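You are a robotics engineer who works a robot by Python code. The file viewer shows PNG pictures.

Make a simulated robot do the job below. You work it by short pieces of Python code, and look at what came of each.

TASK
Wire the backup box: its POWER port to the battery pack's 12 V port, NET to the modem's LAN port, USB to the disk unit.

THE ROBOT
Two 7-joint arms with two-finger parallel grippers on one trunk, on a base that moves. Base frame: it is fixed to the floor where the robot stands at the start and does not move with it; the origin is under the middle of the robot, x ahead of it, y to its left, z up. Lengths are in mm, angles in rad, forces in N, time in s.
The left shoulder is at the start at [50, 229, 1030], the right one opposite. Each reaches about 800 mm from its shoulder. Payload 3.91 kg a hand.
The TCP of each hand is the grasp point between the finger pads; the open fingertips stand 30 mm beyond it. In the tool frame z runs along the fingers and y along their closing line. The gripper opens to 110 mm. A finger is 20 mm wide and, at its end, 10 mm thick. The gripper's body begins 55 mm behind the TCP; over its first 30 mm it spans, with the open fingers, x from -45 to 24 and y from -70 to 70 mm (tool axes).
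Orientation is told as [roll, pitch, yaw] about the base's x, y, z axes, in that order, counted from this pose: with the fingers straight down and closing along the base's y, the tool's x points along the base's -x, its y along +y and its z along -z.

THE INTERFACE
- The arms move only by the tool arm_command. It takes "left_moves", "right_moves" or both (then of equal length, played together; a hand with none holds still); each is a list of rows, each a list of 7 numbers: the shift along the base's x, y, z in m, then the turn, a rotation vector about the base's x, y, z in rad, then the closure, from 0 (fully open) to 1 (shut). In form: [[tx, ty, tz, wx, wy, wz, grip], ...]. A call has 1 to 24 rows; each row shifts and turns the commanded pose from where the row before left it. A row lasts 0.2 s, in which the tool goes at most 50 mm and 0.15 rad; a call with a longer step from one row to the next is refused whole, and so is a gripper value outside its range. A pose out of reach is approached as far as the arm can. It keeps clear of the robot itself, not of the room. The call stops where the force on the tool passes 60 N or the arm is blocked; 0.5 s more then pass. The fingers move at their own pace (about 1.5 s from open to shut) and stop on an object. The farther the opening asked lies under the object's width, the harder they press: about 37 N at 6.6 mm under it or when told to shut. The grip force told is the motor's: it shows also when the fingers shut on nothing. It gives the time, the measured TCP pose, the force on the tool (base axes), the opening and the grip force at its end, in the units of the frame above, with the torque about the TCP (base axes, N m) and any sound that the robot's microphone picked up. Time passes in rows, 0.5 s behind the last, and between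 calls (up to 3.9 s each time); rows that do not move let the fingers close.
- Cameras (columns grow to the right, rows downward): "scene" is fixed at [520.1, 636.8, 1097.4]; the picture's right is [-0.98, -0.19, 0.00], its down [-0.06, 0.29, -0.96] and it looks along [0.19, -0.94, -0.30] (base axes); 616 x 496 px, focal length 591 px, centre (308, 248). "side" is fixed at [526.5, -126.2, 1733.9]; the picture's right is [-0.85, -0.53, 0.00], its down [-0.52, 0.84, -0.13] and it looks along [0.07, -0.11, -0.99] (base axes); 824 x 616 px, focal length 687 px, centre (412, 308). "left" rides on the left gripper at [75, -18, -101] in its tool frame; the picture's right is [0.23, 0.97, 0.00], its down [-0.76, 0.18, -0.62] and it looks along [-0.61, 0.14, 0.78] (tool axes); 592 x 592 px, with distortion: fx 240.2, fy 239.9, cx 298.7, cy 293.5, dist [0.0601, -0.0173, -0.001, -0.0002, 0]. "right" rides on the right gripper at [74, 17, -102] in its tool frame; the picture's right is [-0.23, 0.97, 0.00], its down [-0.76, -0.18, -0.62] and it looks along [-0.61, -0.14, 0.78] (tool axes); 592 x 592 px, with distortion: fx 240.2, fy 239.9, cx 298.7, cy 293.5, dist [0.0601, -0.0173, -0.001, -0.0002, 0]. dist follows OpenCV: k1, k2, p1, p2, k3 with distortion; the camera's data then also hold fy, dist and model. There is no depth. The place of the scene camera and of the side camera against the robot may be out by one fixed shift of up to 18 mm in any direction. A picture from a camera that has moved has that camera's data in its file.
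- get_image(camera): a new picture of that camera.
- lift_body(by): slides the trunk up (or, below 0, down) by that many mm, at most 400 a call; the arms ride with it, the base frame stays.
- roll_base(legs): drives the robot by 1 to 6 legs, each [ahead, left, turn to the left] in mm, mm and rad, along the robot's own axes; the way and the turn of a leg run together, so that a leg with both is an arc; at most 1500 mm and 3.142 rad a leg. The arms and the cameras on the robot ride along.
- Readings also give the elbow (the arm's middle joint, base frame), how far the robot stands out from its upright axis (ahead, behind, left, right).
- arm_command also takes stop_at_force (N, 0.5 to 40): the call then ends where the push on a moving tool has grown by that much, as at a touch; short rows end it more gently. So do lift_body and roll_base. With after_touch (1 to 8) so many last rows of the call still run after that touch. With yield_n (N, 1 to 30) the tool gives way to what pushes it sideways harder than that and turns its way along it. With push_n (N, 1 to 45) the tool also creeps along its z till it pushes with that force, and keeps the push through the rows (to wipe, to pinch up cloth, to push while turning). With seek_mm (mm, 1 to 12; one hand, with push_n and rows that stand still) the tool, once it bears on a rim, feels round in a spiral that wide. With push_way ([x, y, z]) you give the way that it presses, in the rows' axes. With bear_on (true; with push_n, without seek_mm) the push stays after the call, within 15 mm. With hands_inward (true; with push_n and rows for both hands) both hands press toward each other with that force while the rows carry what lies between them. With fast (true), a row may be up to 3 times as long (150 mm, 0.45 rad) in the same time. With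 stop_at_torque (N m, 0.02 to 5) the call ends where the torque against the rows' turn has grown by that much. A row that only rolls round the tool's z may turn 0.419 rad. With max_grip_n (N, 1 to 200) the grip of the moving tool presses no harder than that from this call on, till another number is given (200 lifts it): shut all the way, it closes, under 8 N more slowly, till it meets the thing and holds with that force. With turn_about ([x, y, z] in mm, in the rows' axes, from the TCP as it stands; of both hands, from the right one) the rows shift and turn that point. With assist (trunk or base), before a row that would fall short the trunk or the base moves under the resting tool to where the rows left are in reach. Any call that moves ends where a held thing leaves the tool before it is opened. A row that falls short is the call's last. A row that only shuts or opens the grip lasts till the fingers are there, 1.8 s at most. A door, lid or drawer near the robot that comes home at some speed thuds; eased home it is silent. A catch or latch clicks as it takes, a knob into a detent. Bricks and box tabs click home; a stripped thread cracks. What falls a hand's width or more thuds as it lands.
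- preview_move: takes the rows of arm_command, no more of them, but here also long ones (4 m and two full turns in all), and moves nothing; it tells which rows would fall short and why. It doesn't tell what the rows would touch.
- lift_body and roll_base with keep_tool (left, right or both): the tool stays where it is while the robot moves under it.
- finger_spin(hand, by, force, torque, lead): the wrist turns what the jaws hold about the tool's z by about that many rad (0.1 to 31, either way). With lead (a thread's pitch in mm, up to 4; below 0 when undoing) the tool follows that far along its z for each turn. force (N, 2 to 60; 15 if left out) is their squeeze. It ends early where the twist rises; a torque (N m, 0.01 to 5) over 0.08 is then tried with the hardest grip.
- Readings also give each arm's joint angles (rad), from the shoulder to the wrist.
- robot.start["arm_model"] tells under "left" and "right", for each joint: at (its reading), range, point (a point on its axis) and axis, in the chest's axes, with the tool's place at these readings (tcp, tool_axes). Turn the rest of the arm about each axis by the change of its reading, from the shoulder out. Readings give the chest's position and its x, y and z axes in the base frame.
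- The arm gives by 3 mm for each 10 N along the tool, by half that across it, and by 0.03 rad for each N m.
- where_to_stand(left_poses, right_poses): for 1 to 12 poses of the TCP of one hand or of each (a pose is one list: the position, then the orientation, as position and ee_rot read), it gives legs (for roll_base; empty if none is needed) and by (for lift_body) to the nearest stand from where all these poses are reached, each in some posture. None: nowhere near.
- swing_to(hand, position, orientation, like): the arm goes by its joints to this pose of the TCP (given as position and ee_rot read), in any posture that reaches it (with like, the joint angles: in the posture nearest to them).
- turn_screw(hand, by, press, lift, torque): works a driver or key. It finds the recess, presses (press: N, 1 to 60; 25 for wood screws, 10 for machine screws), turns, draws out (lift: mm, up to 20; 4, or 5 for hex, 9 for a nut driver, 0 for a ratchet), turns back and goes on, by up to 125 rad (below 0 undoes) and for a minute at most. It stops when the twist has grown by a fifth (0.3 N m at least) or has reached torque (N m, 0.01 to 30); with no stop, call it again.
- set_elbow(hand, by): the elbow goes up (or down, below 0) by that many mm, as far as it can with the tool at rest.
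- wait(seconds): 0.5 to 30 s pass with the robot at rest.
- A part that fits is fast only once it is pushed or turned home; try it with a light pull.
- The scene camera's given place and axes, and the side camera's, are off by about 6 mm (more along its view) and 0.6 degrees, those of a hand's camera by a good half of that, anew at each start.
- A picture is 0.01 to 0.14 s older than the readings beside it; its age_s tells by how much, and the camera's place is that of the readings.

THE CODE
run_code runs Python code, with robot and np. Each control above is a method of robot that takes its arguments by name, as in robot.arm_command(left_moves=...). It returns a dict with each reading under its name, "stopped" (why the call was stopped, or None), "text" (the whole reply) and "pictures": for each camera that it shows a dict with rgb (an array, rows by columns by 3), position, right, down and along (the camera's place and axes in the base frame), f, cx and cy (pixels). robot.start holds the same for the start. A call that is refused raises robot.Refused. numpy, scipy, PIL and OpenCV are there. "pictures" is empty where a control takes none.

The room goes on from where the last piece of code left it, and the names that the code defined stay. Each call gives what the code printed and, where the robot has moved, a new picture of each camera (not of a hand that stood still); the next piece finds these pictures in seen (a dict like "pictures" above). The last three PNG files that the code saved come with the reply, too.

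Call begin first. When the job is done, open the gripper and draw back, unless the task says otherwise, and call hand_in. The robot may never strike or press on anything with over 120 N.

Request:
begin()

```text
The code runs in /workdir/runs/start0.
time: 0.0
left_position: [422.1, 161.9, 855.8]
left_ee_rot: [0.002, 0.0, -0.001]
left_force: [0.3, 1.5, -0.7]
left_ft_torque: [0.01, -0.02, -0.04]
left_grip_width: 110.2
left_finger_force: 0.1
left_joint angles: [1.1, 0.639, -0.932, 1.943, 1.319, -2.011, 1.126]
left_elbow: [287.1, 400.4, 923.1]
right_position: [312.9, -474.4, 868.8]
right_ee_rot: [0.001, -0.001, -0.001]
right_force: [0.0, -0.7, 0.5]
right_ft_torque: [0.01, -0.03, 0.0]
right_grip_width: 110.2
right_finger_force: 0.2
right_joint angles: [0.942, 1.772, -0.935, 2.007, -1.457, 1.536, -2.869]
right_elbow: [20.7, -535.9, 1068.6]
trunk travel left (down, up): [-250.0, 253.0]
robot x, y, heading: [-0.4, 2.0, -0.002]
stands out: [467.0, 295.0, 472.0, 595.0]
chest position: [-0.1, 0.3, 1029.4]
chest axes: [[1.0, 0.0, 0.0], [0.0, 1.0, 0.0], [0.0, 0.0, 1.0]]
at 0 s; pictures: scene, right, left, side
```

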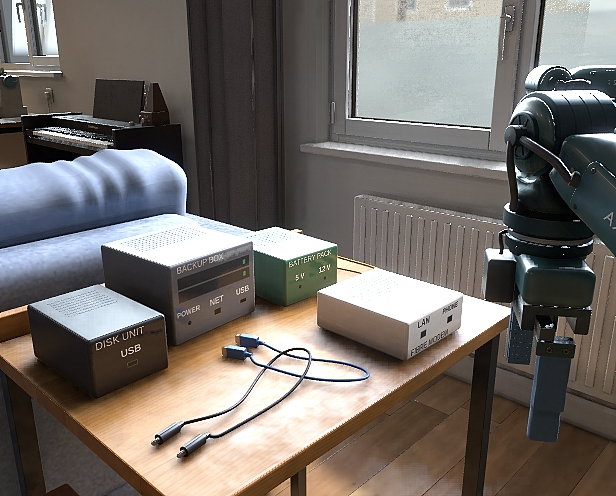

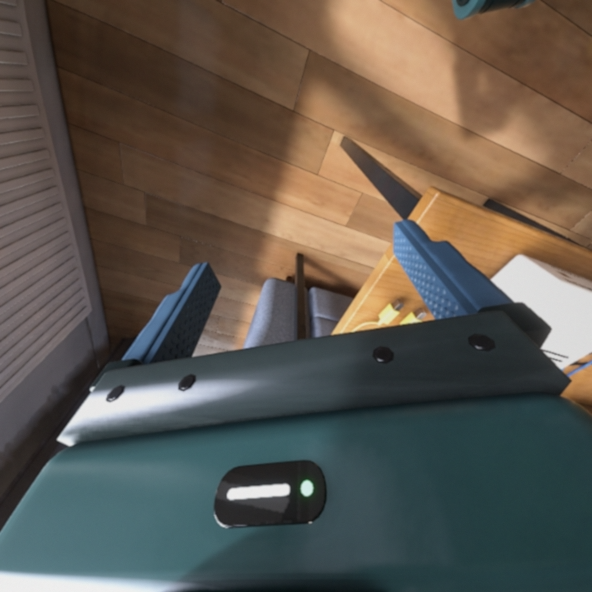

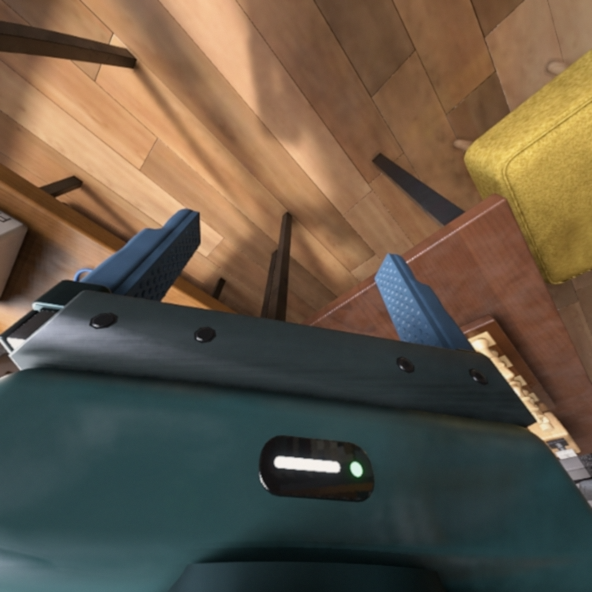

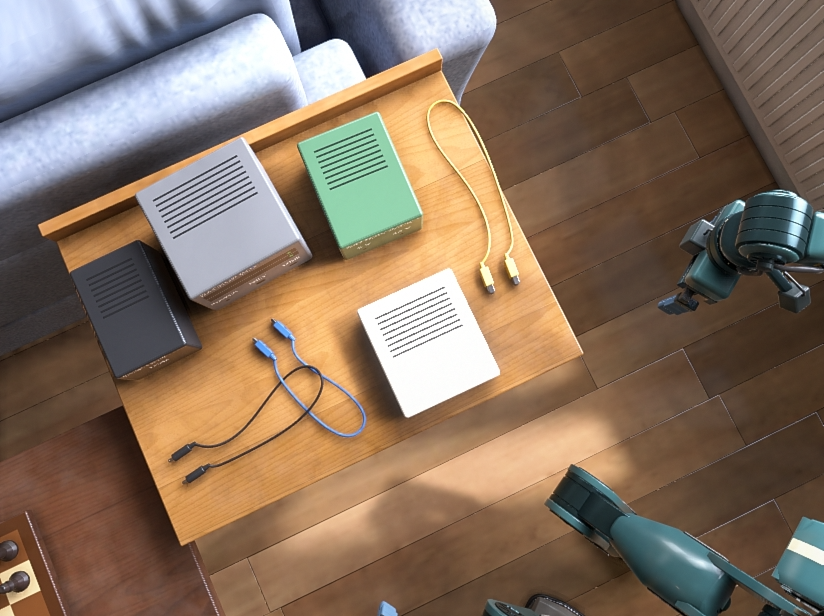

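```python
import numpy as np, cv2
from PIL import Image
print(robot.start.keys())
P=robot.start['pictures']
for k,v in P.items():
    print(k,{a:(b if a!='rgb' else b.shape) for a,b in v.items()})
print(robot.start['arm_model'])
def crop(pic,x0,y0,x1,y1,s,name):
    im=pic['rgb'][y0:y1,x0:x1]
    im=cv2.resize(np.ascontiguousarray(im),None,fx=s,fy=s,interpolation=cv2.INTER_CUBIC)
    Image.fromarray(im).save(name)
crop(P['scene'],0,200,300,480,4,'a.png')
crop(P['scene'],220,200,520,400,4,'b.png')
crop(P['side'],30,40,600,560,2,'c.png')
```

```text
dict_keys(['stopped', 'text', 'time', 'left_position', 'left_ee_rot', 'left_force', 'left_ft_torque', 'left_grip_width', 'left_finger_force', 'left_joint angles', 'left_elbow', 'right_position', 'right_ee_rot', 'right_force', 'right_ft_torque', 'right_grip_width', 'right_finger_force', 'right_joint angles', 'right_elbow', 'trunk travel left (down, up)', 'robot x, y, heading', 'stands out', 'chest position', 'chest axes', 'pictures', 'arm_model'])
scene {'position': array([ 520.1,  636.8, 1097.4]), 'right': array([-0.9809, -0.1945,  0.    ]), 'down': array([-0.0574,  0.2894, -0.9555]), 'along': array([ 0.1858, -0.9372, -0.2951]), 'f': 590.7, 'cx': 308.0, 'cy': 248.0, 'age_s': 0.105, 'rgb': (496, 616, 3)}
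right {'position': array([ 240.6, -456. ,  968.4]), 'right': array([ 0.2249,  0.9744, -0.0014]), 'down': array([ 0.762 , -0.175 ,  0.6234]), 'along': array([ 0.6072, -0.1413, -0.7819]), 'f': 240.2, 'cx': 298.7, 'cy': 293.5, 'fy': 239.9, 'dist': array([ 0.0601, -0.0173, -0.001 , -0.0002,  0.    ]), 'model': 'radial', 'age_s': 0.122, 'rgb': (592, 592, 3)}
left {'position': array([345.7, 145. , 956.8]), 'right': array([-2.272e-01,  9.739e-01, -1.000e-04]), 'down': array([0.7615, 0.1777, 0.6232]), 'along': array([ 0.607 ,  0.1416, -0.782 ]), 'f': 240.2, 'cx': 298.7, 'cy': 293.5, 'fy': 239.9, 'dist': array([ 0.0601, -0.0173, -0.001 , -0.0002,  0.    ]), 'model': 'radial', 'age_s': 0.109, 'rgb': (592, 592, 3)}
side {'position': array([ 526.5, -126.2, 1733.9]), 'right': array([-0.8489, -0.5285,  0.    ]), 'down': array([-0.5238,  0.8413, -0.1333]), 'along': array([ 0.0704, -0.1131, -0.9911]), 'f': 686.7, 'cx': 412.0, 'cy': 308.0, 'age_s': 0.116, 'rgb': (616, 824, 3)}
{'left': {'at': [1.10008, 0.63792, -0.93201, 1.94185, 1.31895, -2.0101, 1.12574], 'range': [[-1.15192, 2.96706], [-0.40143, 2.56563], [-2.56563, 2.56563], [0.03491, 2.51327], [-2.86234, 2.86234], [-2.00713, 2.00713], [-3.00197, 3.00197]], 'point': [[50.0, 164.6, 0.0], [50.0, 229.0, 0.0], [116.6, 284.4, -33.9], [285.9, 400.7, -106.7], [341.7, 328.7, -70.4], [421.1, 162.1, 16.4], [421.1, 162.1, -38.6]], 'axis': [[0.0, -1.0, 0.0], [0.4536, 0.0, 0.8912], [-0.7159, -0.5956, 0.3644], [-0.0477, -0.479, -0.8765], [-0.3896, 0.817, -0.4252], [-0.9026, -0.4304, -0.0001], [0.0, -0.0001, 1.0]], 'slides': [False, False, False, False, False, False, False], 'tcp': [421.1, 162.1, -173.6], 'tool_axes': [[-1.0, 0.0001, 0.0], [0.0001, 1.0, 0.0001], [0.0, 0.0001, -1.0]]}, 'right': {'at': [0.94283, 1.77203, -0.9355, 2.00713, -1.45718, 1.53659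, -2.87019], 'range': [[-1.15192, 2.96706], [-0.40143, 2.56563], [-2.56563, 2.56563], [0.03491, 2.51327], [-2.86234, 2.86234], [-2.00713, 2.00713], [-3.00197, 3.00197]], 'point': [[50.0, -164.6, 0.0], [50.0, -229.0, 0.0], [35.0, -320.1, 10.9], [19.6, -536.0, 36.7], [117.4, -529.3, 35.7], [313.8, -474.6, 28.7], [313.8, -474.6, -26.3]], 'axis': [[0.0, -1.0, 0.0], [-0.5875, 0.0, -0.8092], [-0.1618, -0.9798, 0.1174], [0.0023, 0.1186, 0.9929], [0.9627, 0.2683, -0.0343], [-0.2684, 0.9633, -0.0002], [0.0, -0.0002, -1.0]], 'slides': [False, False, False, False, False, False, False], 'tcp': [313.8, -474.6, -161.3], 'tool_axes': [[-1.0, -0.0003, 0.0], [-0.0003, 1.0, -0.0002], [0.0, -0.0002, -1.0]]}}
at 0 s; pictures: a.png, b.png, c.png
```

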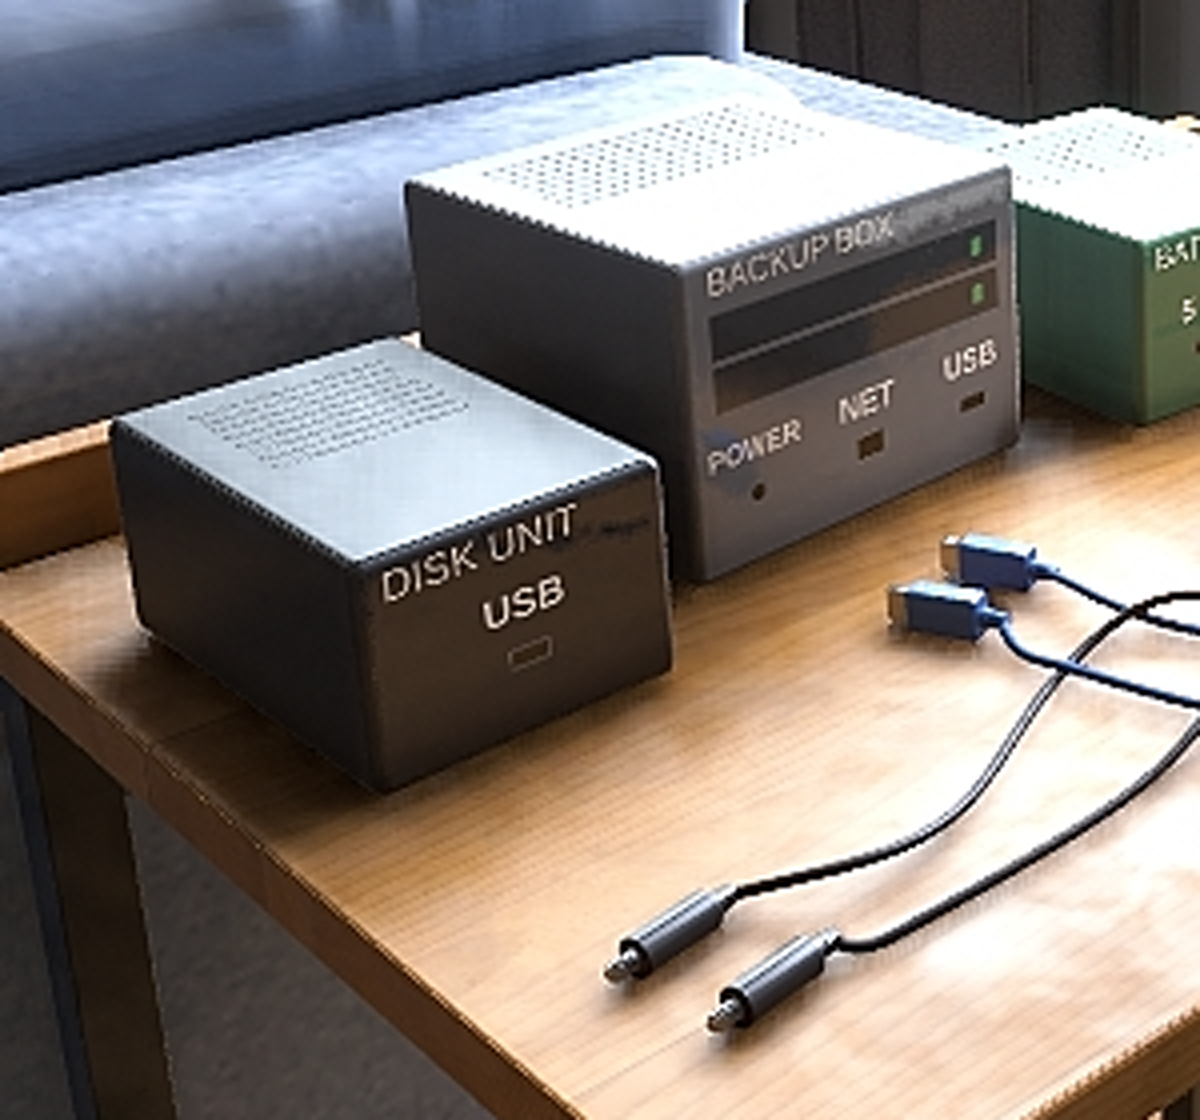

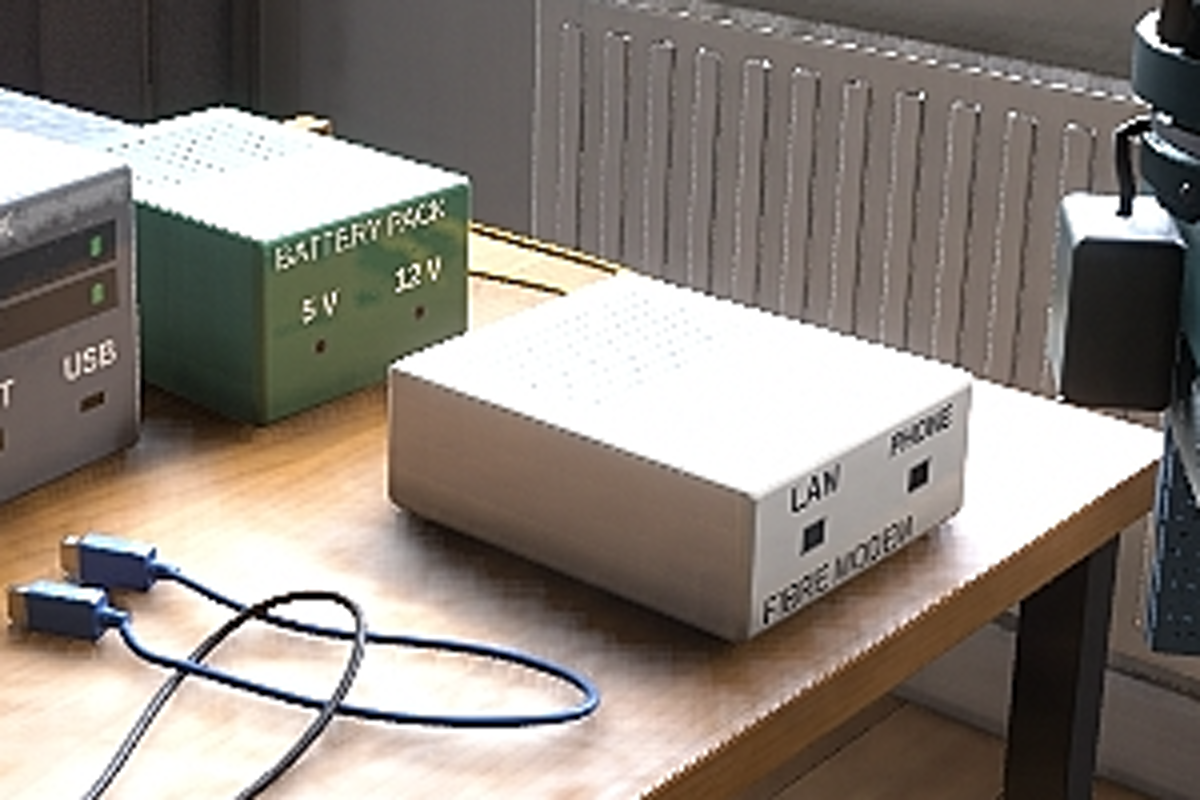

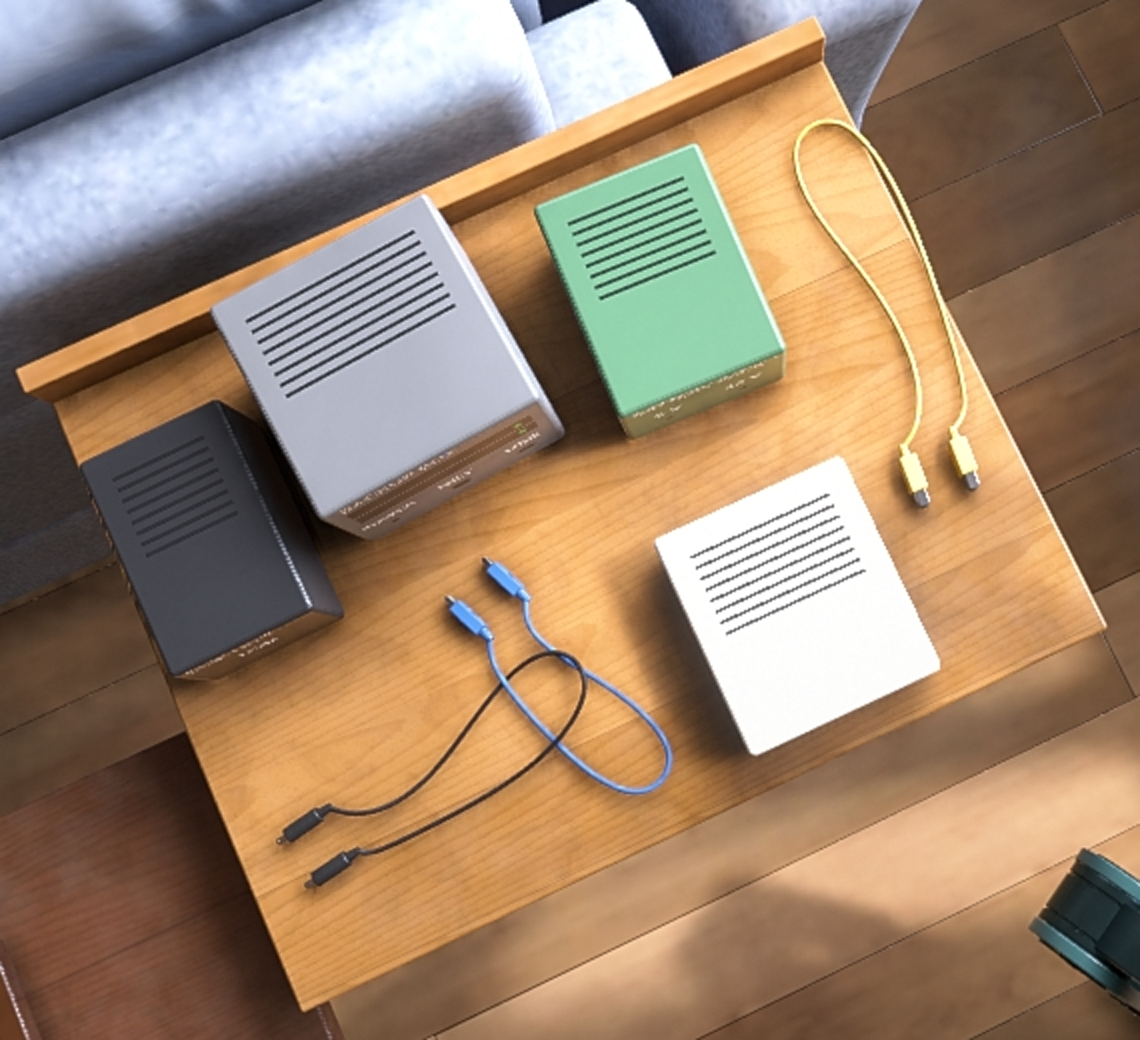

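```python
from scipy.spatial.transform import Rotation as Rot
np.set_printoptions(precision=2,suppress=True,linewidth=150)
def ray(pic,u,v):
    if 'dist' in pic and pic.get('dist') is not None:
        K=np.array([[pic['f'],0,pic['cx']],[0,pic['fy'],pic['cy']],[0,0,1]])
        p=cv2.undistortPointsIter(np.array([[[u,v]]],float),K,np.array(pic['dist'],float),None,None,(cv2.TERM_CRITERIA_COUNT|cv2.TERM_CRITERIA_EPS,100,1e-9))[0,0]
        x,y=p
    else:
        x=(u-pic['cx'])/pic['f'];y=(v-pic['cy'])/pic['f']
    d=x*np.array(pic['right'])+y*np.array(pic['down'])+np.array(pic['along'])
    return np.array(pic['position'],float),d/np.linalg.norm(d)
def proj(pic,X):
    X=np.atleast_2d(np.array(X,float))-np.array(pic['position'])
    c=np.stack([X@pic['right'],X@pic['down'],X@pic['along']],1)
    x=c[:,0]/c[:,2];y=c[:,1]/c[:,2]
    if 'dist' in pic and pic.get('dist') is not None:
        k1,k2,p1,p2,k3=pic['dist'];r2=x*x+y*y
        g=1+k1*r2+k2*r2*r2+k3*r2**3
        xd=x*g+2*p1*x*y+p2*(r2+2*x*x);yd=y*g+p1*(r2+2*y*y)+2*p2*x*y
        return np.stack([pic['f']*xd+pic['cx'],pic['fy']*yd+pic['cy']],1).squeeze()
    return np.stack([pic['f']*x+pic['cx'],pic['f']*y+pic['cy']],1).squeeze()
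def tri(obs):
    A=np.zeros((3,3));b=np.zeros(3);rs=[]
    for pic,u,v in obs:
        o,d=ray(pic,u,v);M=np.eye(3)-np.outer(d,d);A+=M;b+=M@o;rs.append((o,M))
    X=np.linalg.solve(A,b)
    return X,[round(float(np.linalg.norm(M@(X-o))),2) for o,M in rs]
def onz(pic,u,v,z):
    o,d=ray(pic,u,v);return o+d*(z-o[2])/d[2]
def onplane(pic,u,v,p0,n):
    o,d=ray(pic,u,v);return o+d*((np.array(p0)-o)@n)/(d@n)
A=lambda x,y:(P['scene'],x/4-0.375,200+y/4-0.375)
B=lambda x,y:(P['scene'],220+x/4-0.375,200+y/4-0.375)
C=lambda x,y:(P['side'],30+x/2-0.25,40+y/2-0.25)
pts={'bk_TL':[A(682,267),C(320,517)],'bk_TR':[A(1010,165),C(543,394)],'bk_BL':[A(700,581),C(368,540)],'bk_BR':[A(1020,443),C(565,435)],'bk_backL':[A(406,185),C(211,310)],
'dk_TL':[A(355,563),C(174,676)],'dk_TR':[A(657,460),C(312,609)],'dk_BR':[A(673,668),C(343,615)],'dk_backL':[A(112,420),C(81,465)],'dk_backR':[A(400,337),C(218,401)],
'bt_TL':[B(262,242),C(620,417)],'bt_TR':[B(470,178),C(784,348)],'bt_BL':[B(262,425),C(631,438)],'bt_BR':[B(468,330),C(784,378)],
'md_TL':[B(754,498),C(753,756)],'md_TR':[B(972,378),C(940,667)],'md_backL':[B(389,360),C(655,541)],'md_backR':[B(630,270),C(839,457)],
'blk1tip':[A(612,975),C(279,841)],'blk2tip':[A(714,1024),C(307,886)],'blk1back':[A(730,895),C(328,808)],'blk2back':[A(835,940),C(357,852)],
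'blu1tip':[A(945,555),C(485,560)],'blu2tip':[A(890,605),C(448,598)],'blu1back':[A(1050,570),C(526,596)],'blu2back':[A(1003,620),C(489,636)],
'tabFR':[(P['scene'],168,496),C(304,1010)]}
G={}
for k,o in pts.items():
    X,e=tri(o);G[k]=X;print(k,X,e)
```

```text
bk_TL [852.39 -82.92 831.63] [4.24, 4.24]
bk_TR [ 775.84 -231.45  829.3 ] [7.07, 7.07]
bk_BL [854.13 -82.2  712.71] [4.02, 4.02]
bk_BR [ 774.83 -227.75  711.59] [6.13, 6.13]
bk_backL [ 998.91 -160.39  828.44] [6.0, 6.0]
dk_TL [892.49  64.42 785.88] [5.35, 5.35]
dk_TR [837.85 -24.42 785.67] [5.01, 5.01]
dk_BR [839.3  -25.31 709.71] [4.11, 4.11]
dk_backL [1034.06  -21.28  784.47] [5.59, 5.59]
dk_backR [ 978.04 -110.41  785.92] [5.59, 5.59]
bt_TL [ 728.7  -250.79  794.36] [5.25, 5.25]
bt_TR [ 658.03 -353.42  795.51] [5.89, 5.89]
bt_BL [ 729.91 -252.35  713.4 ] [5.34, 5.34]
bt_BR [ 656.36 -350.7   725.01] [7.01, 7.01]
md_TL [ 525.14 -101.49  766.46] [4.57, 4.57]
md_TR [ 447.46 -223.26  768.42] [5.44, 5.44]
md_backL [ 664.77 -191.78  770.45] [5.76, 5.76]
md_backR [ 584.57 -312.33  771.75] [4.58, 4.58]
blk1tip [785.33 136.15 709.92] [3.67, 3.67]
blk2tip [749.65 151.47 710.83] [3.71, 3.71]
blk1back [767.99  97.19 711.39] [3.67, 3.67]
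blk2back [731.82 111.79 711.61] [3.28, 3.28]
blu1tip [ 771.94 -116.04  714.57] [5.1, 5.1]
blu2tip [779.92 -77.56 712.79] [4.98, 4.98]
blu1back [ 730.68 -109.86  715.61] [4.85, 4.85]
blu2back [737.18 -70.5  715.07] [4.28, 4.28]
tabFR [713.05 224.46 724.14] [17.11, 17.11]
at 0 s; pictures: none, as the robot has not moved
```

```python
th=np.radians(-32)
U=np.array([np.cos(th),np.sin(th),0]);V=np.array([-np.sin(th),np.cos(th),0]);Z=np.array([0,0,1.])
RT=np.stack([U,V,Z],1)
T=lambda X:np.array(X)@RT   # base->table frame
W=lambda X:RT@np.array(X,float)  # table->base
for k,X in G.items(): print(k,T(X))
for n,(u,v) in {'FL':(182,544),'FR':(583,352),'BR':(441,70),'BL':(57,240),'yel1':(491,292),'yel1b':(483,262),'yel2':(517,284),'yel2b':(508,255)}.items():
    print(n,onz(P['side'],u,v,706),T(onz(P['side'],u,v,706)))
for n,(u,v) in {'brownleg':(378,157),'tableleg':(288,214),'stoolleg1':(458,144),'stoolleg2':(550,68),'leg3':(135,65),'leg4':(80,182)}.items():
    X=onz(P['left'],u,v,0);print(n,X,T(X))
X=onz(P['left'],503,196,420);print(X,T(X))
X=onz(P['left'],467,155,420);print(X,T(X))
X=onz(P['right'],345,141,0);print(X,T(X))
print(tri([(P['side'],583,352),(P['right'],433,187)]))
crop(P['scene'],460,200,616,460,4,'a.png')
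crop(P['side'],640,170,824,330,5,'b.png')
```

```text
bk_TL [766.81 381.38 831.63]
bk_TR [780.6  214.85 829.3 ]
bk_BL [767.9  382.91 712.71]
bk_BR [777.78 217.46 711.59]
bk_backL [932.12 393.32 828.44]
dk_TL [722.74 527.58 785.88]
dk_TR [723.48 423.29 785.67]
dk_BR [725.17 423.3  709.71]
dk_backL [888.21 529.92 784.47]
dk_backR [887.94 424.65 785.92]
bt_TL [750.87 173.47 794.36]
bt_TR [745.33  48.99 795.51]
bt_BL [752.73 172.79 713.4 ]
bt_BR [742.46  50.41 725.01]
md_TL [499.12 192.21 766.46]
md_TR [497.78  47.78 768.42]
md_backL [665.38 189.63 770.45]
md_backR [661.25  44.9  771.75]
blk1tip [593.85 531.62 709.92]
blk2tip [555.47 525.7  710.83]
blk1back [599.79 489.39 711.39]
blk2back [561.38 482.61 711.61]
blu1tip [716.13 310.66 714.57]
blu2tip [702.51 347.52 712.79]
blu1back [677.87 294.03 715.61]
blu2back [662.53 330.86 715.07]
tabFR [485.75 568.21 724.14]
FL [699.69 223.78 706.  ] [474.79 560.55 706.  ]
FR [ 347.01 -322.39  706.  ] [465.13 -89.52 706.  ]
BR [ 761.57 -590.71  706.  ] [958.88 -97.38 706.  ]
BL [1116.31  -45.47  706.  ] [970.78 553.   706.  ]
yel1 [ 510.84 -327.52  706.  ] [606.77  -7.05 706.  ]
yel1b [ 545.04 -360.73  706.  ] [653.38 -17.09 706.  ]
yel2 [ 483.68 -358.9   706.  ] [600.37 -48.05 706.  ]
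yel2b [ 518.28 -390.21  706.  ] [646.3  -56.27 706.  ]
brownleg [439.27 447.9    0.  ] [135.17 612.62   0.  ]
tableleg [701.04 183.86   0.  ] [497.08 527.42   0.  ]
stoolleg1 [349.49 689.52   0.  ] [-69.   769.95   0.  ]
stoolleg2 [133.3  825.39   0.  ] [-324.35  770.61    0.  ]
leg3 [ 391.57 -317.77    0.  ] [500.46 -61.99   0.  ]
leg4 [ 767.3  -566.41    0.  ] [950.86 -73.73   0.  ]
[410.26 600.48 420.  ] [ 29.72 726.64 420.  ]
[359.93 478.46 420.  ] [ 51.69 596.49 420.  ]
[ 386.86 -330.98    0.  ] [503.47 -75.68   0.  ]
(array([ 345.87, -328.52,  685.25]), [3.3, 3.3])
at 0 s; pictures: a.png, b.png
```

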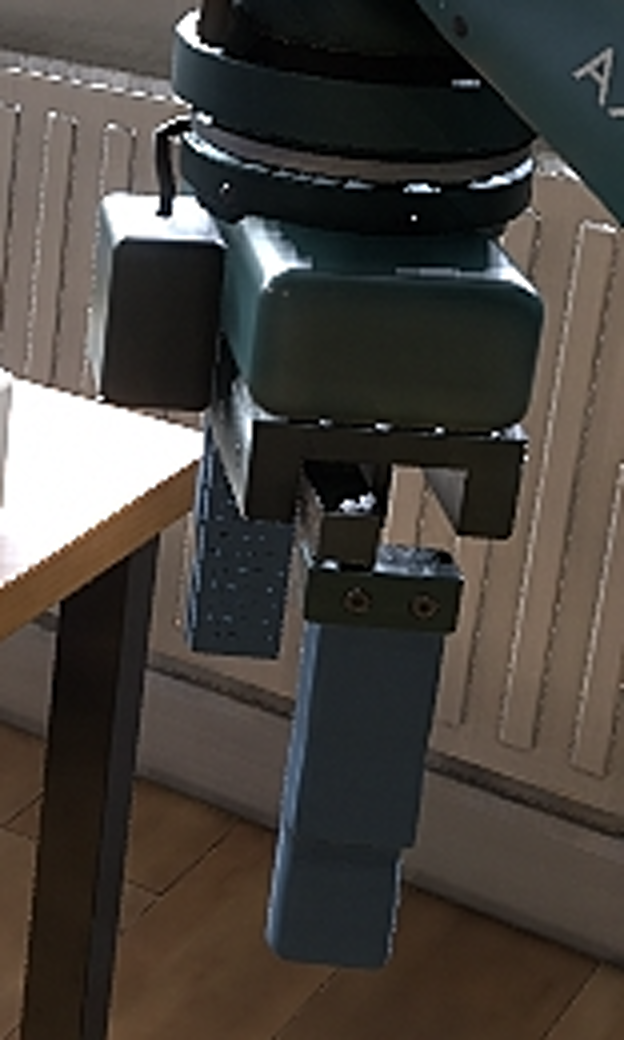

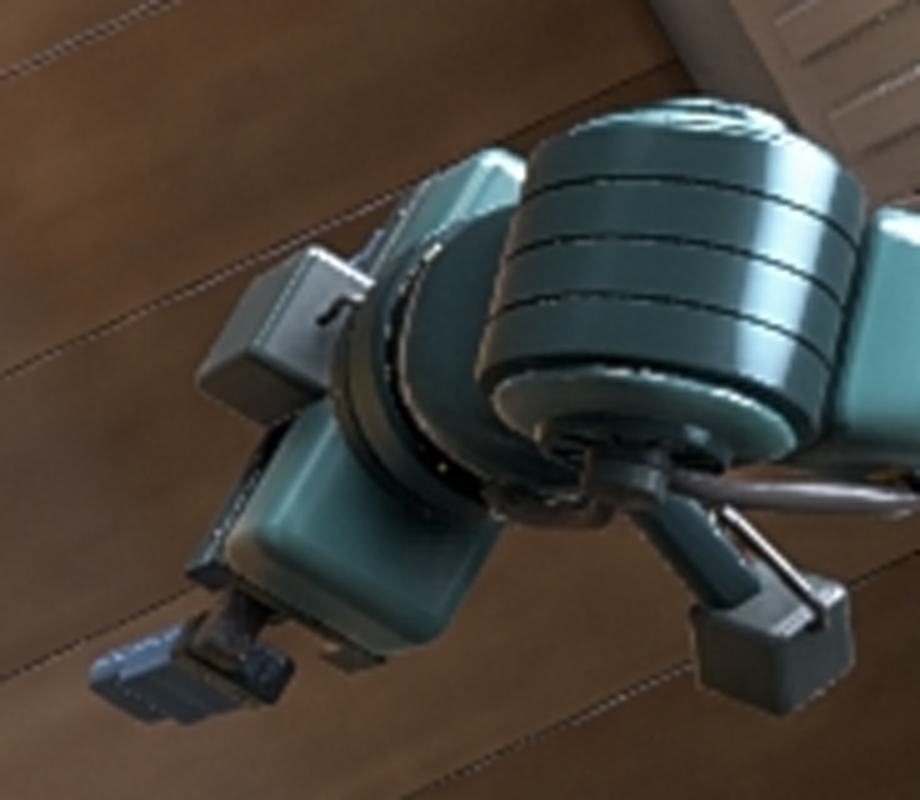

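```python
for (u,v) in [(680,10),(780,185)]:
    print('wall base',T(onz(P['side'],u,v,0)))
for (u,v) in [(700,20),(790,175)]:
    print('rad',T(onz(P['side'],u,v,150)))
r=robot.lift_body(by=150);print(r['text'])
```

```text
wall base [1134.31 -939.51    0.  ]
wall base [ 591.07 -935.78    0.  ]
rad [1035.77 -874.8   150.  ]
rad [ 595.25 -873.85  150.  ]
time: 2.4
left_position: [420.6, 161.6, 1005.0]
left_ee_rot: [0.002, 0.0, -0.001]
left_force: [0.9, 0.6, 0.5]
left_ft_torque: [0.0, -0.01, -0.01]
left_grip_width: 110.2
left_finger_force: 0.0
left_joint angles: [1.098, 0.637, -0.929, 1.941, 1.316, -2.012, 1.124]
left_elbow: [286.1, 401.7, 1069.6]
right_position: [314.5, -474.3, 1019.8]
right_ee_rot: [0.001, -0.001, -0.001]
right_force: [-0.4, -0.7, 0.6]
right_ft_torque: [-0.01, 0.02, -0.03]
right_grip_width: 110.2
right_finger_force: 0.1
right_joint angles: [0.951, 1.77, -0.942, 2.007, -1.459, 1.538, -2.869]
right_elbow: [19.0, -533.1, 1217.9]
trunk travel left (down, up): [-400.0, 103.0]
robot x, y, heading: [-0.4, 2.0, -0.002]
stands out: [467.0, 295.0, 471.0, 595.0]
chest position: [-0.9, 0.1, 1179.2]
chest axes: [[1.0, 0.0, -0.0001], [0.0, 1.0, 0.0], [0.0001, 0.0, 1.0]]
at 2 s; pictures: scene, right, left, side
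```

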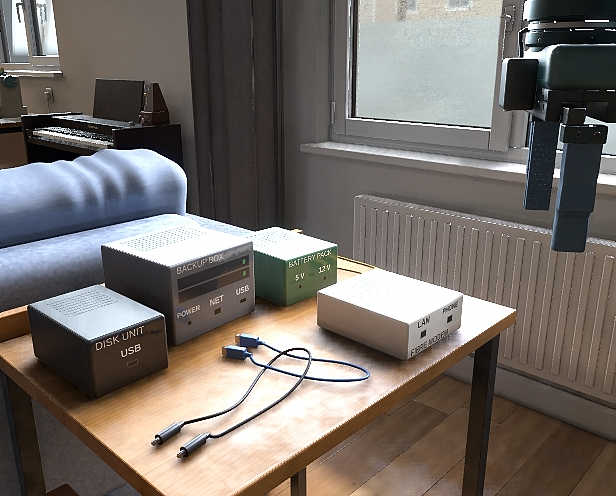

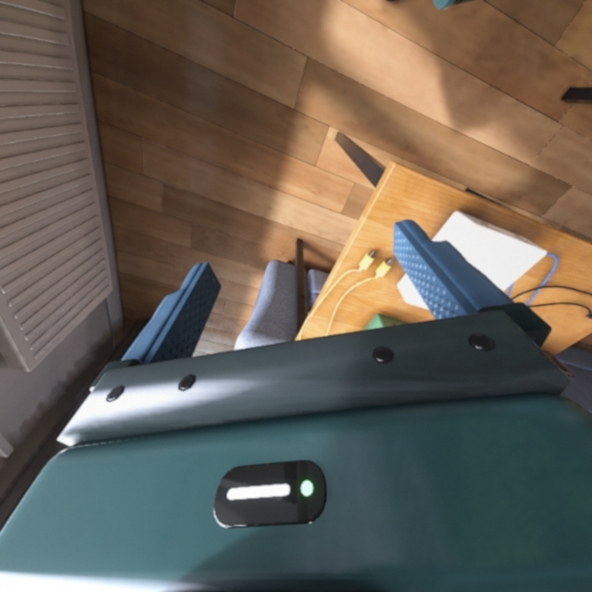

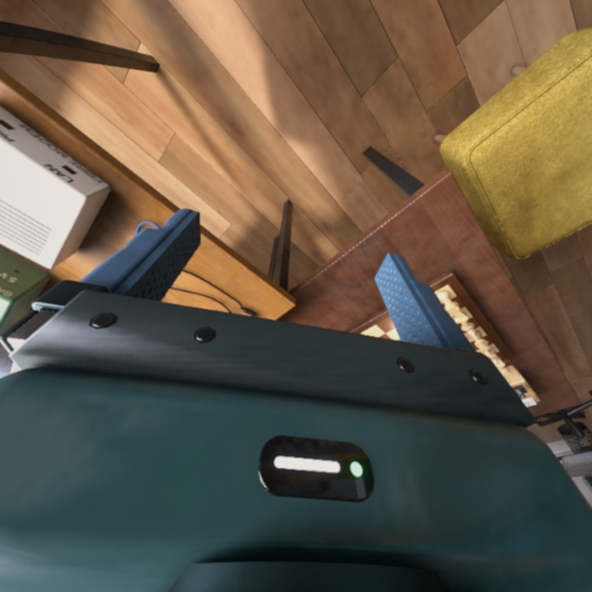

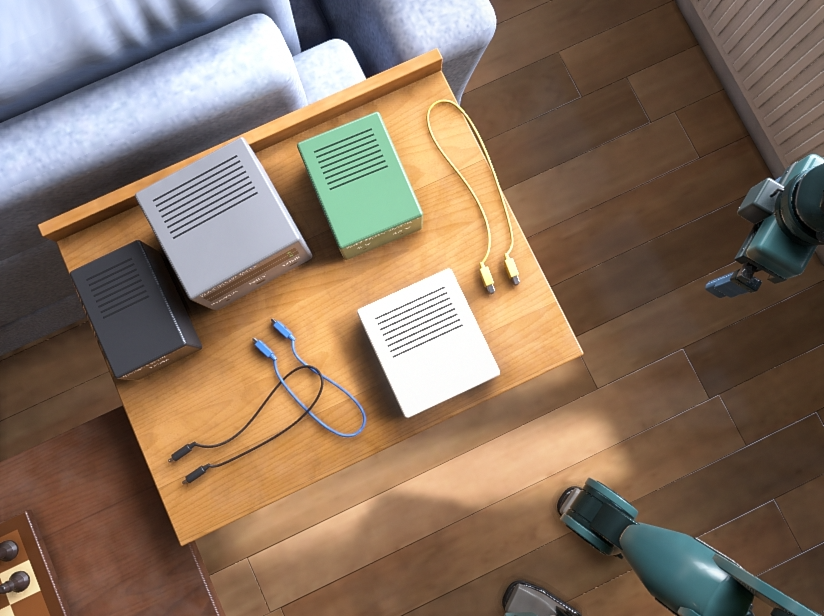

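```python
r=robot.roll_base(legs=[[0,0,float(th)],[0,225,0],[80,0,0]]);print(r['text'])
```

```text
time: 7.5
left_position: [631.2, 58.1, 1006.4]
left_ee_rot: [0.0, 0.0, -0.571]
left_force: [-0.1, -0.4, 0.2]
left_ft_torque: [0.01, -0.01, 0.01]
left_grip_width: 110.2
left_finger_force: 0.1
left_joint angles: [1.098, 0.635, -0.929, 1.941, 1.318, -2.014, 1.126]
left_elbow: [645.3, 332.8, 1069.1]
right_position: [196.5, -421.2, 1019.1]
right_ee_rot: [0.0, 0.0, -0.567]
right_force: [-0.7, -0.4, 0.0]
right_ft_torque: [0.0, 0.02, 0.03]
right_grip_width: 110.2
right_finger_force: 0.1
right_joint angles: [0.953, 1.772, -0.942, 2.007, -1.457, 1.539, -2.869]
right_elbow: [-84.4, -313.1, 1216.0]
trunk travel left (down, up): [-400.0, 103.0]
robot x, y, heading: [187.6, 148.9, -0.57]
stands out: [467.0, 295.0, 471.0, 595.0]
chest position: [189.6, 147.7, 1180.1]
chest axes: [[0.842, -0.5395, -0.0005], [0.5395, 0.842, 0.0001], [0.0004, -0.0003, 1.0]]
at 8 s; pictures: scene, right, left, side
```

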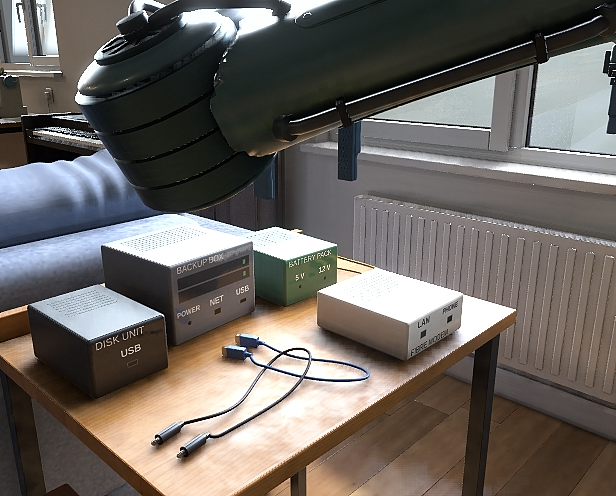

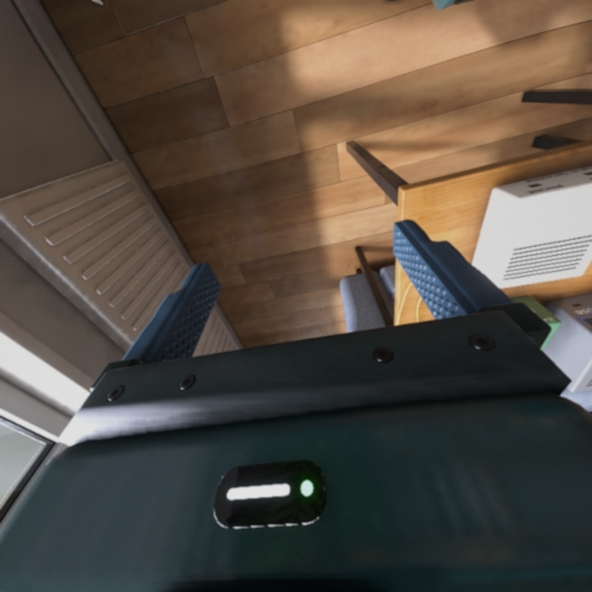

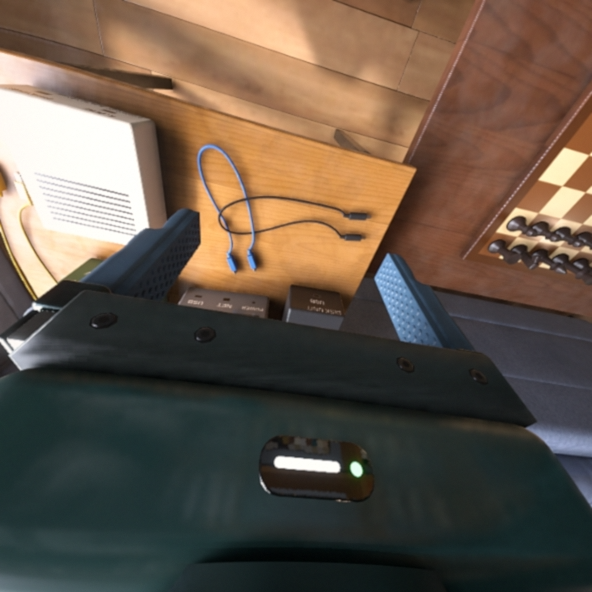

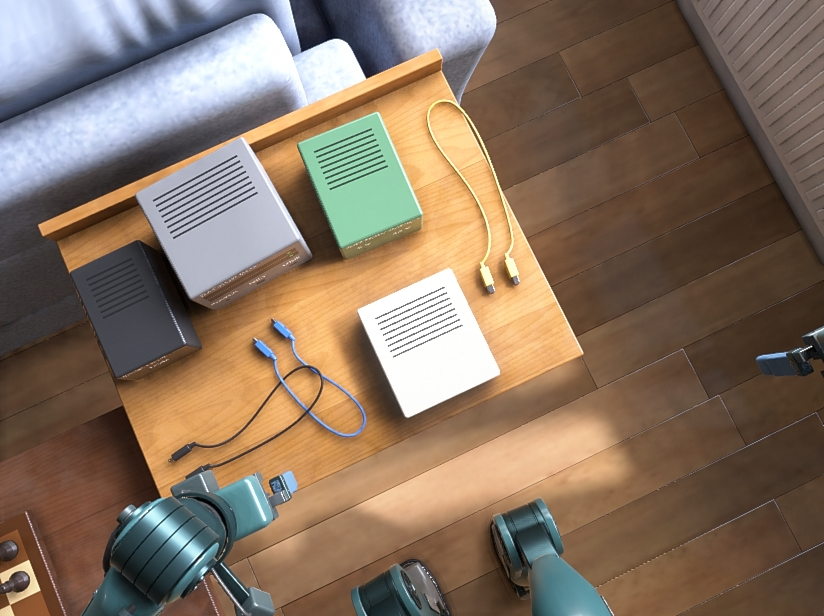

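```python
R0=np.diag([-1.,1,-1])
S={'r':r}
GR={'left':0.0,'right':0.0}
def Rof(e): return Rot.from_euler('xyz',e).as_matrix()@R0
def eof(R): return Rot.from_matrix(R@R0).as_euler('xyz')
def cur(h): return np.array(S['r'][h+'_position'],float),Rof(S['r'][h+'_ee_rot'])
def ori(yaw,tilt,roll=0):
    # degrees, yaw relative to table U; tilt: fingers lean forward; roll about the forward axis
    return Rot.from_euler('xyz',[0,0,th+np.radians(yaw)]).as_matrix()@Rot.from_euler('x',np.radians(roll)).as_matrix()@Rot.from_euler('y',-np.radians(tilt)).as_matrix()@R0
def rows_to(p0,Ra,p1,Rb,g,step=30,astep=0.12,nmin=1):
    dp=(np.array(p1)-p0);rv=Rot.from_matrix(Rb@Ra.T).as_rotvec()
    n=int(max(nmin,np.ceil(np.linalg.norm(dp)/step),np.ceil(np.linalg.norm(rv)/astep)))
    return [list(map(float,dp/n/1000))+list(map(float,rv/n))+[float(g)] for i in range(n)]
def rep(h=None):
    r=S['r']
    for hh in ([h] if h else ['left','right']):
        p,R=cur(hh);e=Rot.from_matrix(RT.T@R@R0).as_euler('xyz',degrees=True)
        print(hh,'t=%.1f'%r['time'],'T',T(p),'rpy',e,'F',T(r[hh+'_force']),'w',r[hh+'_grip_width'],'gf',r[hh+'_finger_force'],'q',np.array(r[hh+'_joint angles']),'elb',T(r[hh+'_elbow']).round(0))
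    if r.get('stopped'): print('STOPPED:',r['stopped'])
    for l in r['text'].split('\n'):
        if not l.startswith(('time','left_','right_','trunk travel','robot x','stands out','chest')): print('  >',l)
def cmd(h,rows,**kw):
    for i in range(0,len(rows),24):
        r=robot.arm_command(**{h+'_moves':rows[i:i+24]},**kw);S['r']=r
        if r['stopped']: break
    return r
def go(h,pT,R=None,g=None,step=30,astep=0.12,quiet=False,**kw):
    p0,Ra=cur(h)
    if g is not None: GR[h]=g
    r=cmd(h,rows_to(p0,Ra,W(pT),Ra if R is None else R,GR[h],step,astep),**kw)
    if not quiet or r['stopped']: rep(h)
    return r
def rel(h,dT,rv=(0,0,0),g=None,step=20,quiet=False,**kw):
    if g is not None: GR[h]=g
    r=cmd(h,rows_to(np.zeros(3),np.eye(3),W(dT),Rot.from_rotvec(W(np.radians(rv))).as_matrix(),GR[h],step),**kw)
    if not quiet or r['stopped']: rep(h)
    return r
def prev(h,way):
    p0,Ra=cur(h);rows=[]
    for pT,R in way:
        rows+=rows_to(p0,Ra,W(pT),R,GR[h],1000,1.5);p0,Ra=W(pT),R
    r=robot.preview_move(**{h+'_moves':rows});print(r['text']);return r
PIC={}
def snap(cam,name=None):
    r=robot.get_image(camera=cam);p=r['pictures'][cam]
    if name: PIC[name]=p
    return p
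def view(pic,name,box=None,s=3,flip=True,marks=None,gamma=1.0,grid=None):
    # crop with ticks in ORIGINAL pixel coordinates
    H,Wd=pic['rgb'].shape[:2]
    x0,y0,x1,y1=[int(a) for a in box] if box is not None else (0,0,Wd,H)
    x0=max(x0,0);y0=max(y0,0);x1=min(x1,Wd);y1=min(y1,H)
    im=pic['rgb'][y0:y1,x0:x1].astype(np.float32)/255
    im=(im**gamma*255).clip(0,255).astype(np.uint8)
    im=cv2.resize(im,None,fx=s,fy=s,interpolation=cv2.INTER_CUBIC)
    if flip: im=np.ascontiguousarray(im[::-1,::-1])
    h,w=im.shape[:2]
    def m(u,v):
        a=(u-x0+0.5)*s-0.5;b=(v-y0+0.5)*s-0.5
        return (w-1-a,h-1-b) if flip else (a,b)
    g=grid or (50 if s<3 else 20 if s<6 else 10 if s<12 else 5)
    for u in range((x0//g+1)*g,x1,g):
        a=int(round(m(u,0)[0]));cv2.line(im,(a,0),(a,8),(255,255,0),1);cv2.putText(im,str(u),(a-14,22),0,0.45,(255,255,0),1,cv2.LINE_AA)
    for v in range((y0//g+1)*g,y1,g):
        b=int(round(m(0,v)[1]));cv2.line(im,(0,b),(8,b),(255,255,0),1);cv2.putText(im,str(v),(10,b+5),0,0.45,(255,255,0),1,cv2.LINE_AA)
    for mk in (marks or []):
        pts=np.atleast_2d(mk[0]);col=mk[1]
        q=np.array([m(*p) for p in pts])
        if len(q)==1: cv2.drawMarker(im,tuple(np.round(q[0]).astype(int)),col,cv2.MARKER_CROSS,10,1)
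        else: cv2.polylines(im,[np.round(q*16).astype(np.int32)],False,col,1,cv2.LINE_AA,4)
    if name: Image.fromarray(im).save(name)
    return im
prev('left',[([560,380,900],ori(0,25))])
prev('right',[([480,0,950],ori(0,20))])
rep()
```

```text
every row is in reach
every row is in reach
left t=7.5 T [ 504.5   383.76 1006.4 ] rpy [ 0.    0.   -0.72] F [ 0.13 -0.39  0.2 ] w 110.2 gf 0.1 q [ 1.1   0.64 -0.93  1.94  1.32 -2.01  1.13] elb [ 371.  624. 1069.]
right t=7.5 T [ 389.84 -253.07 1019.1 ] rpy [ 0.    0.   -0.49] F [-0.38 -0.71  0.  ] w 110.2 gf 0.1 q [ 0.95  1.77 -0.94  2.01 -1.46  1.54 -2.87] elb [  94. -310. 1216.]
at 8 s; pictures: scene, side
```

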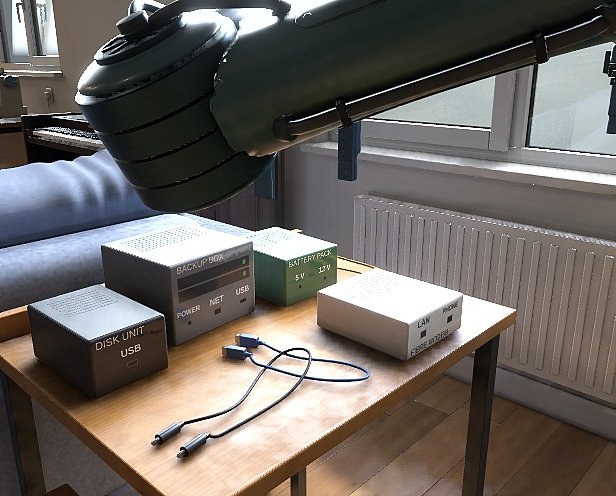

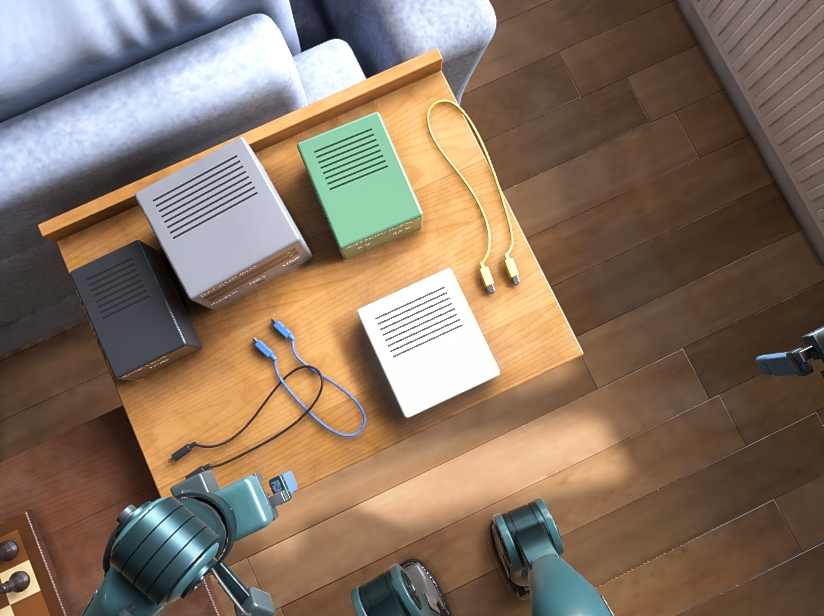

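```python
go('left',[600,380,900],ori(0,25))
p=snap('left','s1');view(p,'a.png',(0,0,592,360),2)
```

```text
left t=9.0 T [600.06 378.97 900.  ] rpy [  0.06 -24.87  -0.2 ] F [ 0.21 -1.28  0.5 ] w 110.2 gf 0.1 q [ 1.02  0.67 -1.21  1.82  0.78 -1.45  1.06] elb [ 357.  630. 1052.]
  > left joints allow a turn about the tool's z of: [4.538, -2.793]
at 9 s; pictures: scene, left, side, a.png
```

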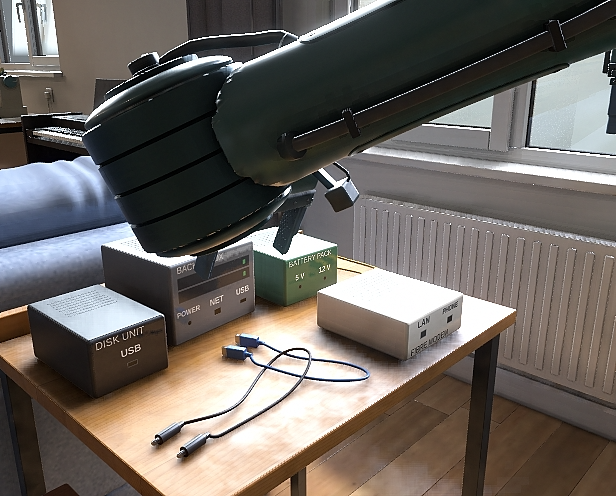

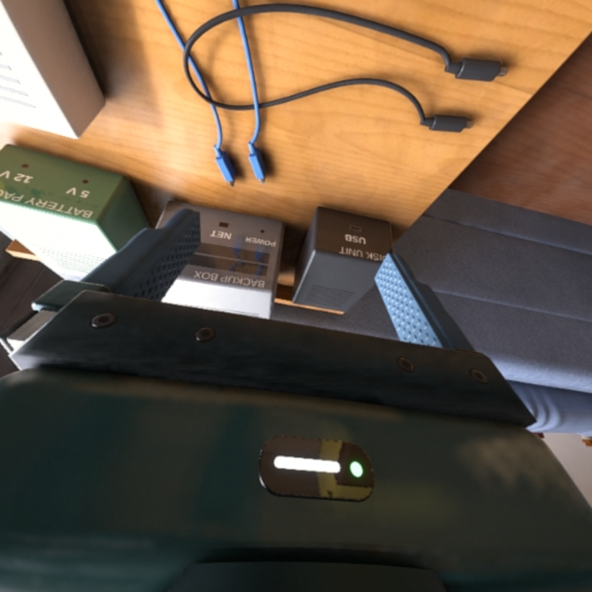

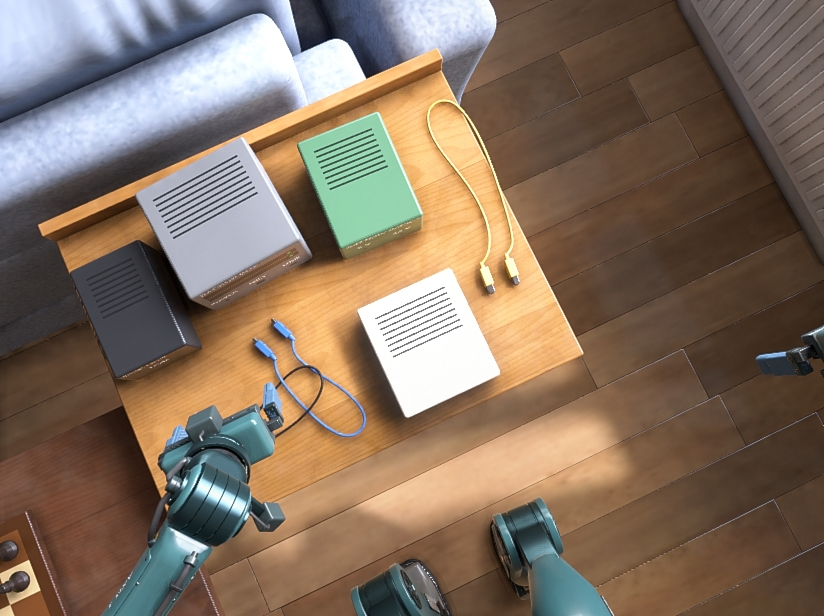

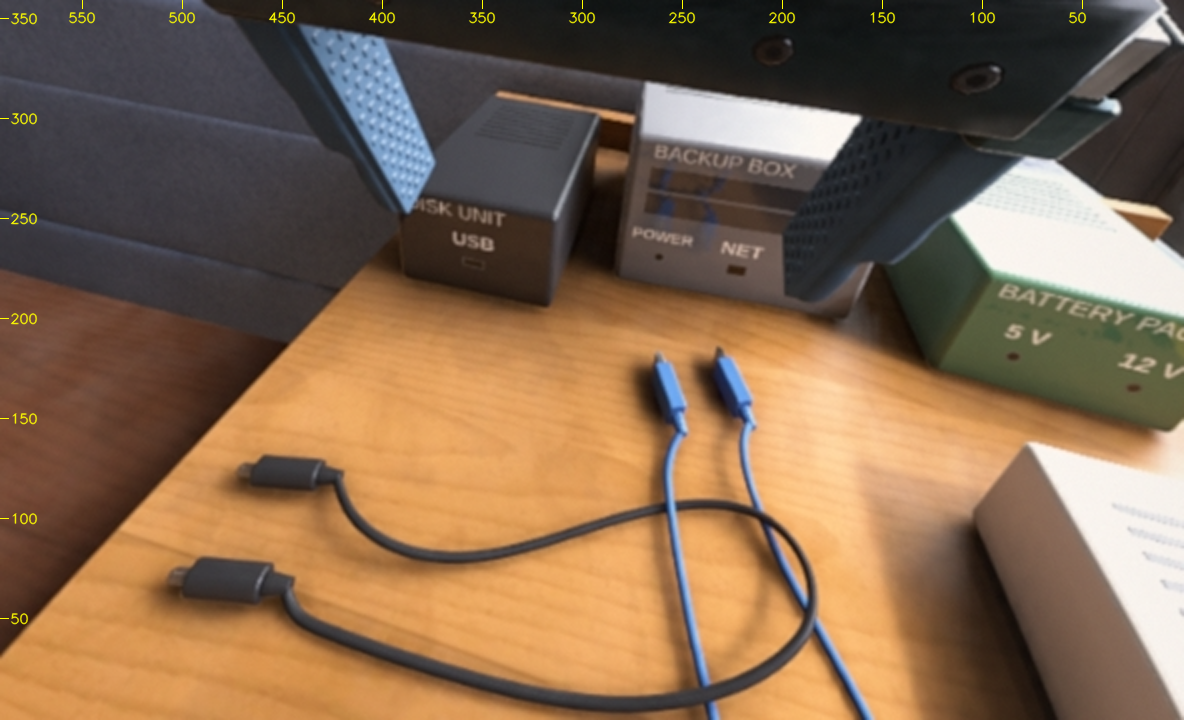

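```python
go('left',[680,330,800],ori(0,25))
p=snap('left','s2');view(p,'a.png',(100,0,500,330),3)
```

```text
left t=10.5 T [680.19 330.93 797.4 ] rpy [  0.11 -24.98  -0.09] F [-0.28  0.06  0.  ] w 110.2 gf 0.1 q [ 0.97  0.33 -1.26  1.2   0.67 -1.17  0.91] elb [ 388.  537. 1012.]
  > left joints allow a turn about the tool's z of: [4.363, -2.967]
at 10 s; pictures: scene, left, side, a.png
```

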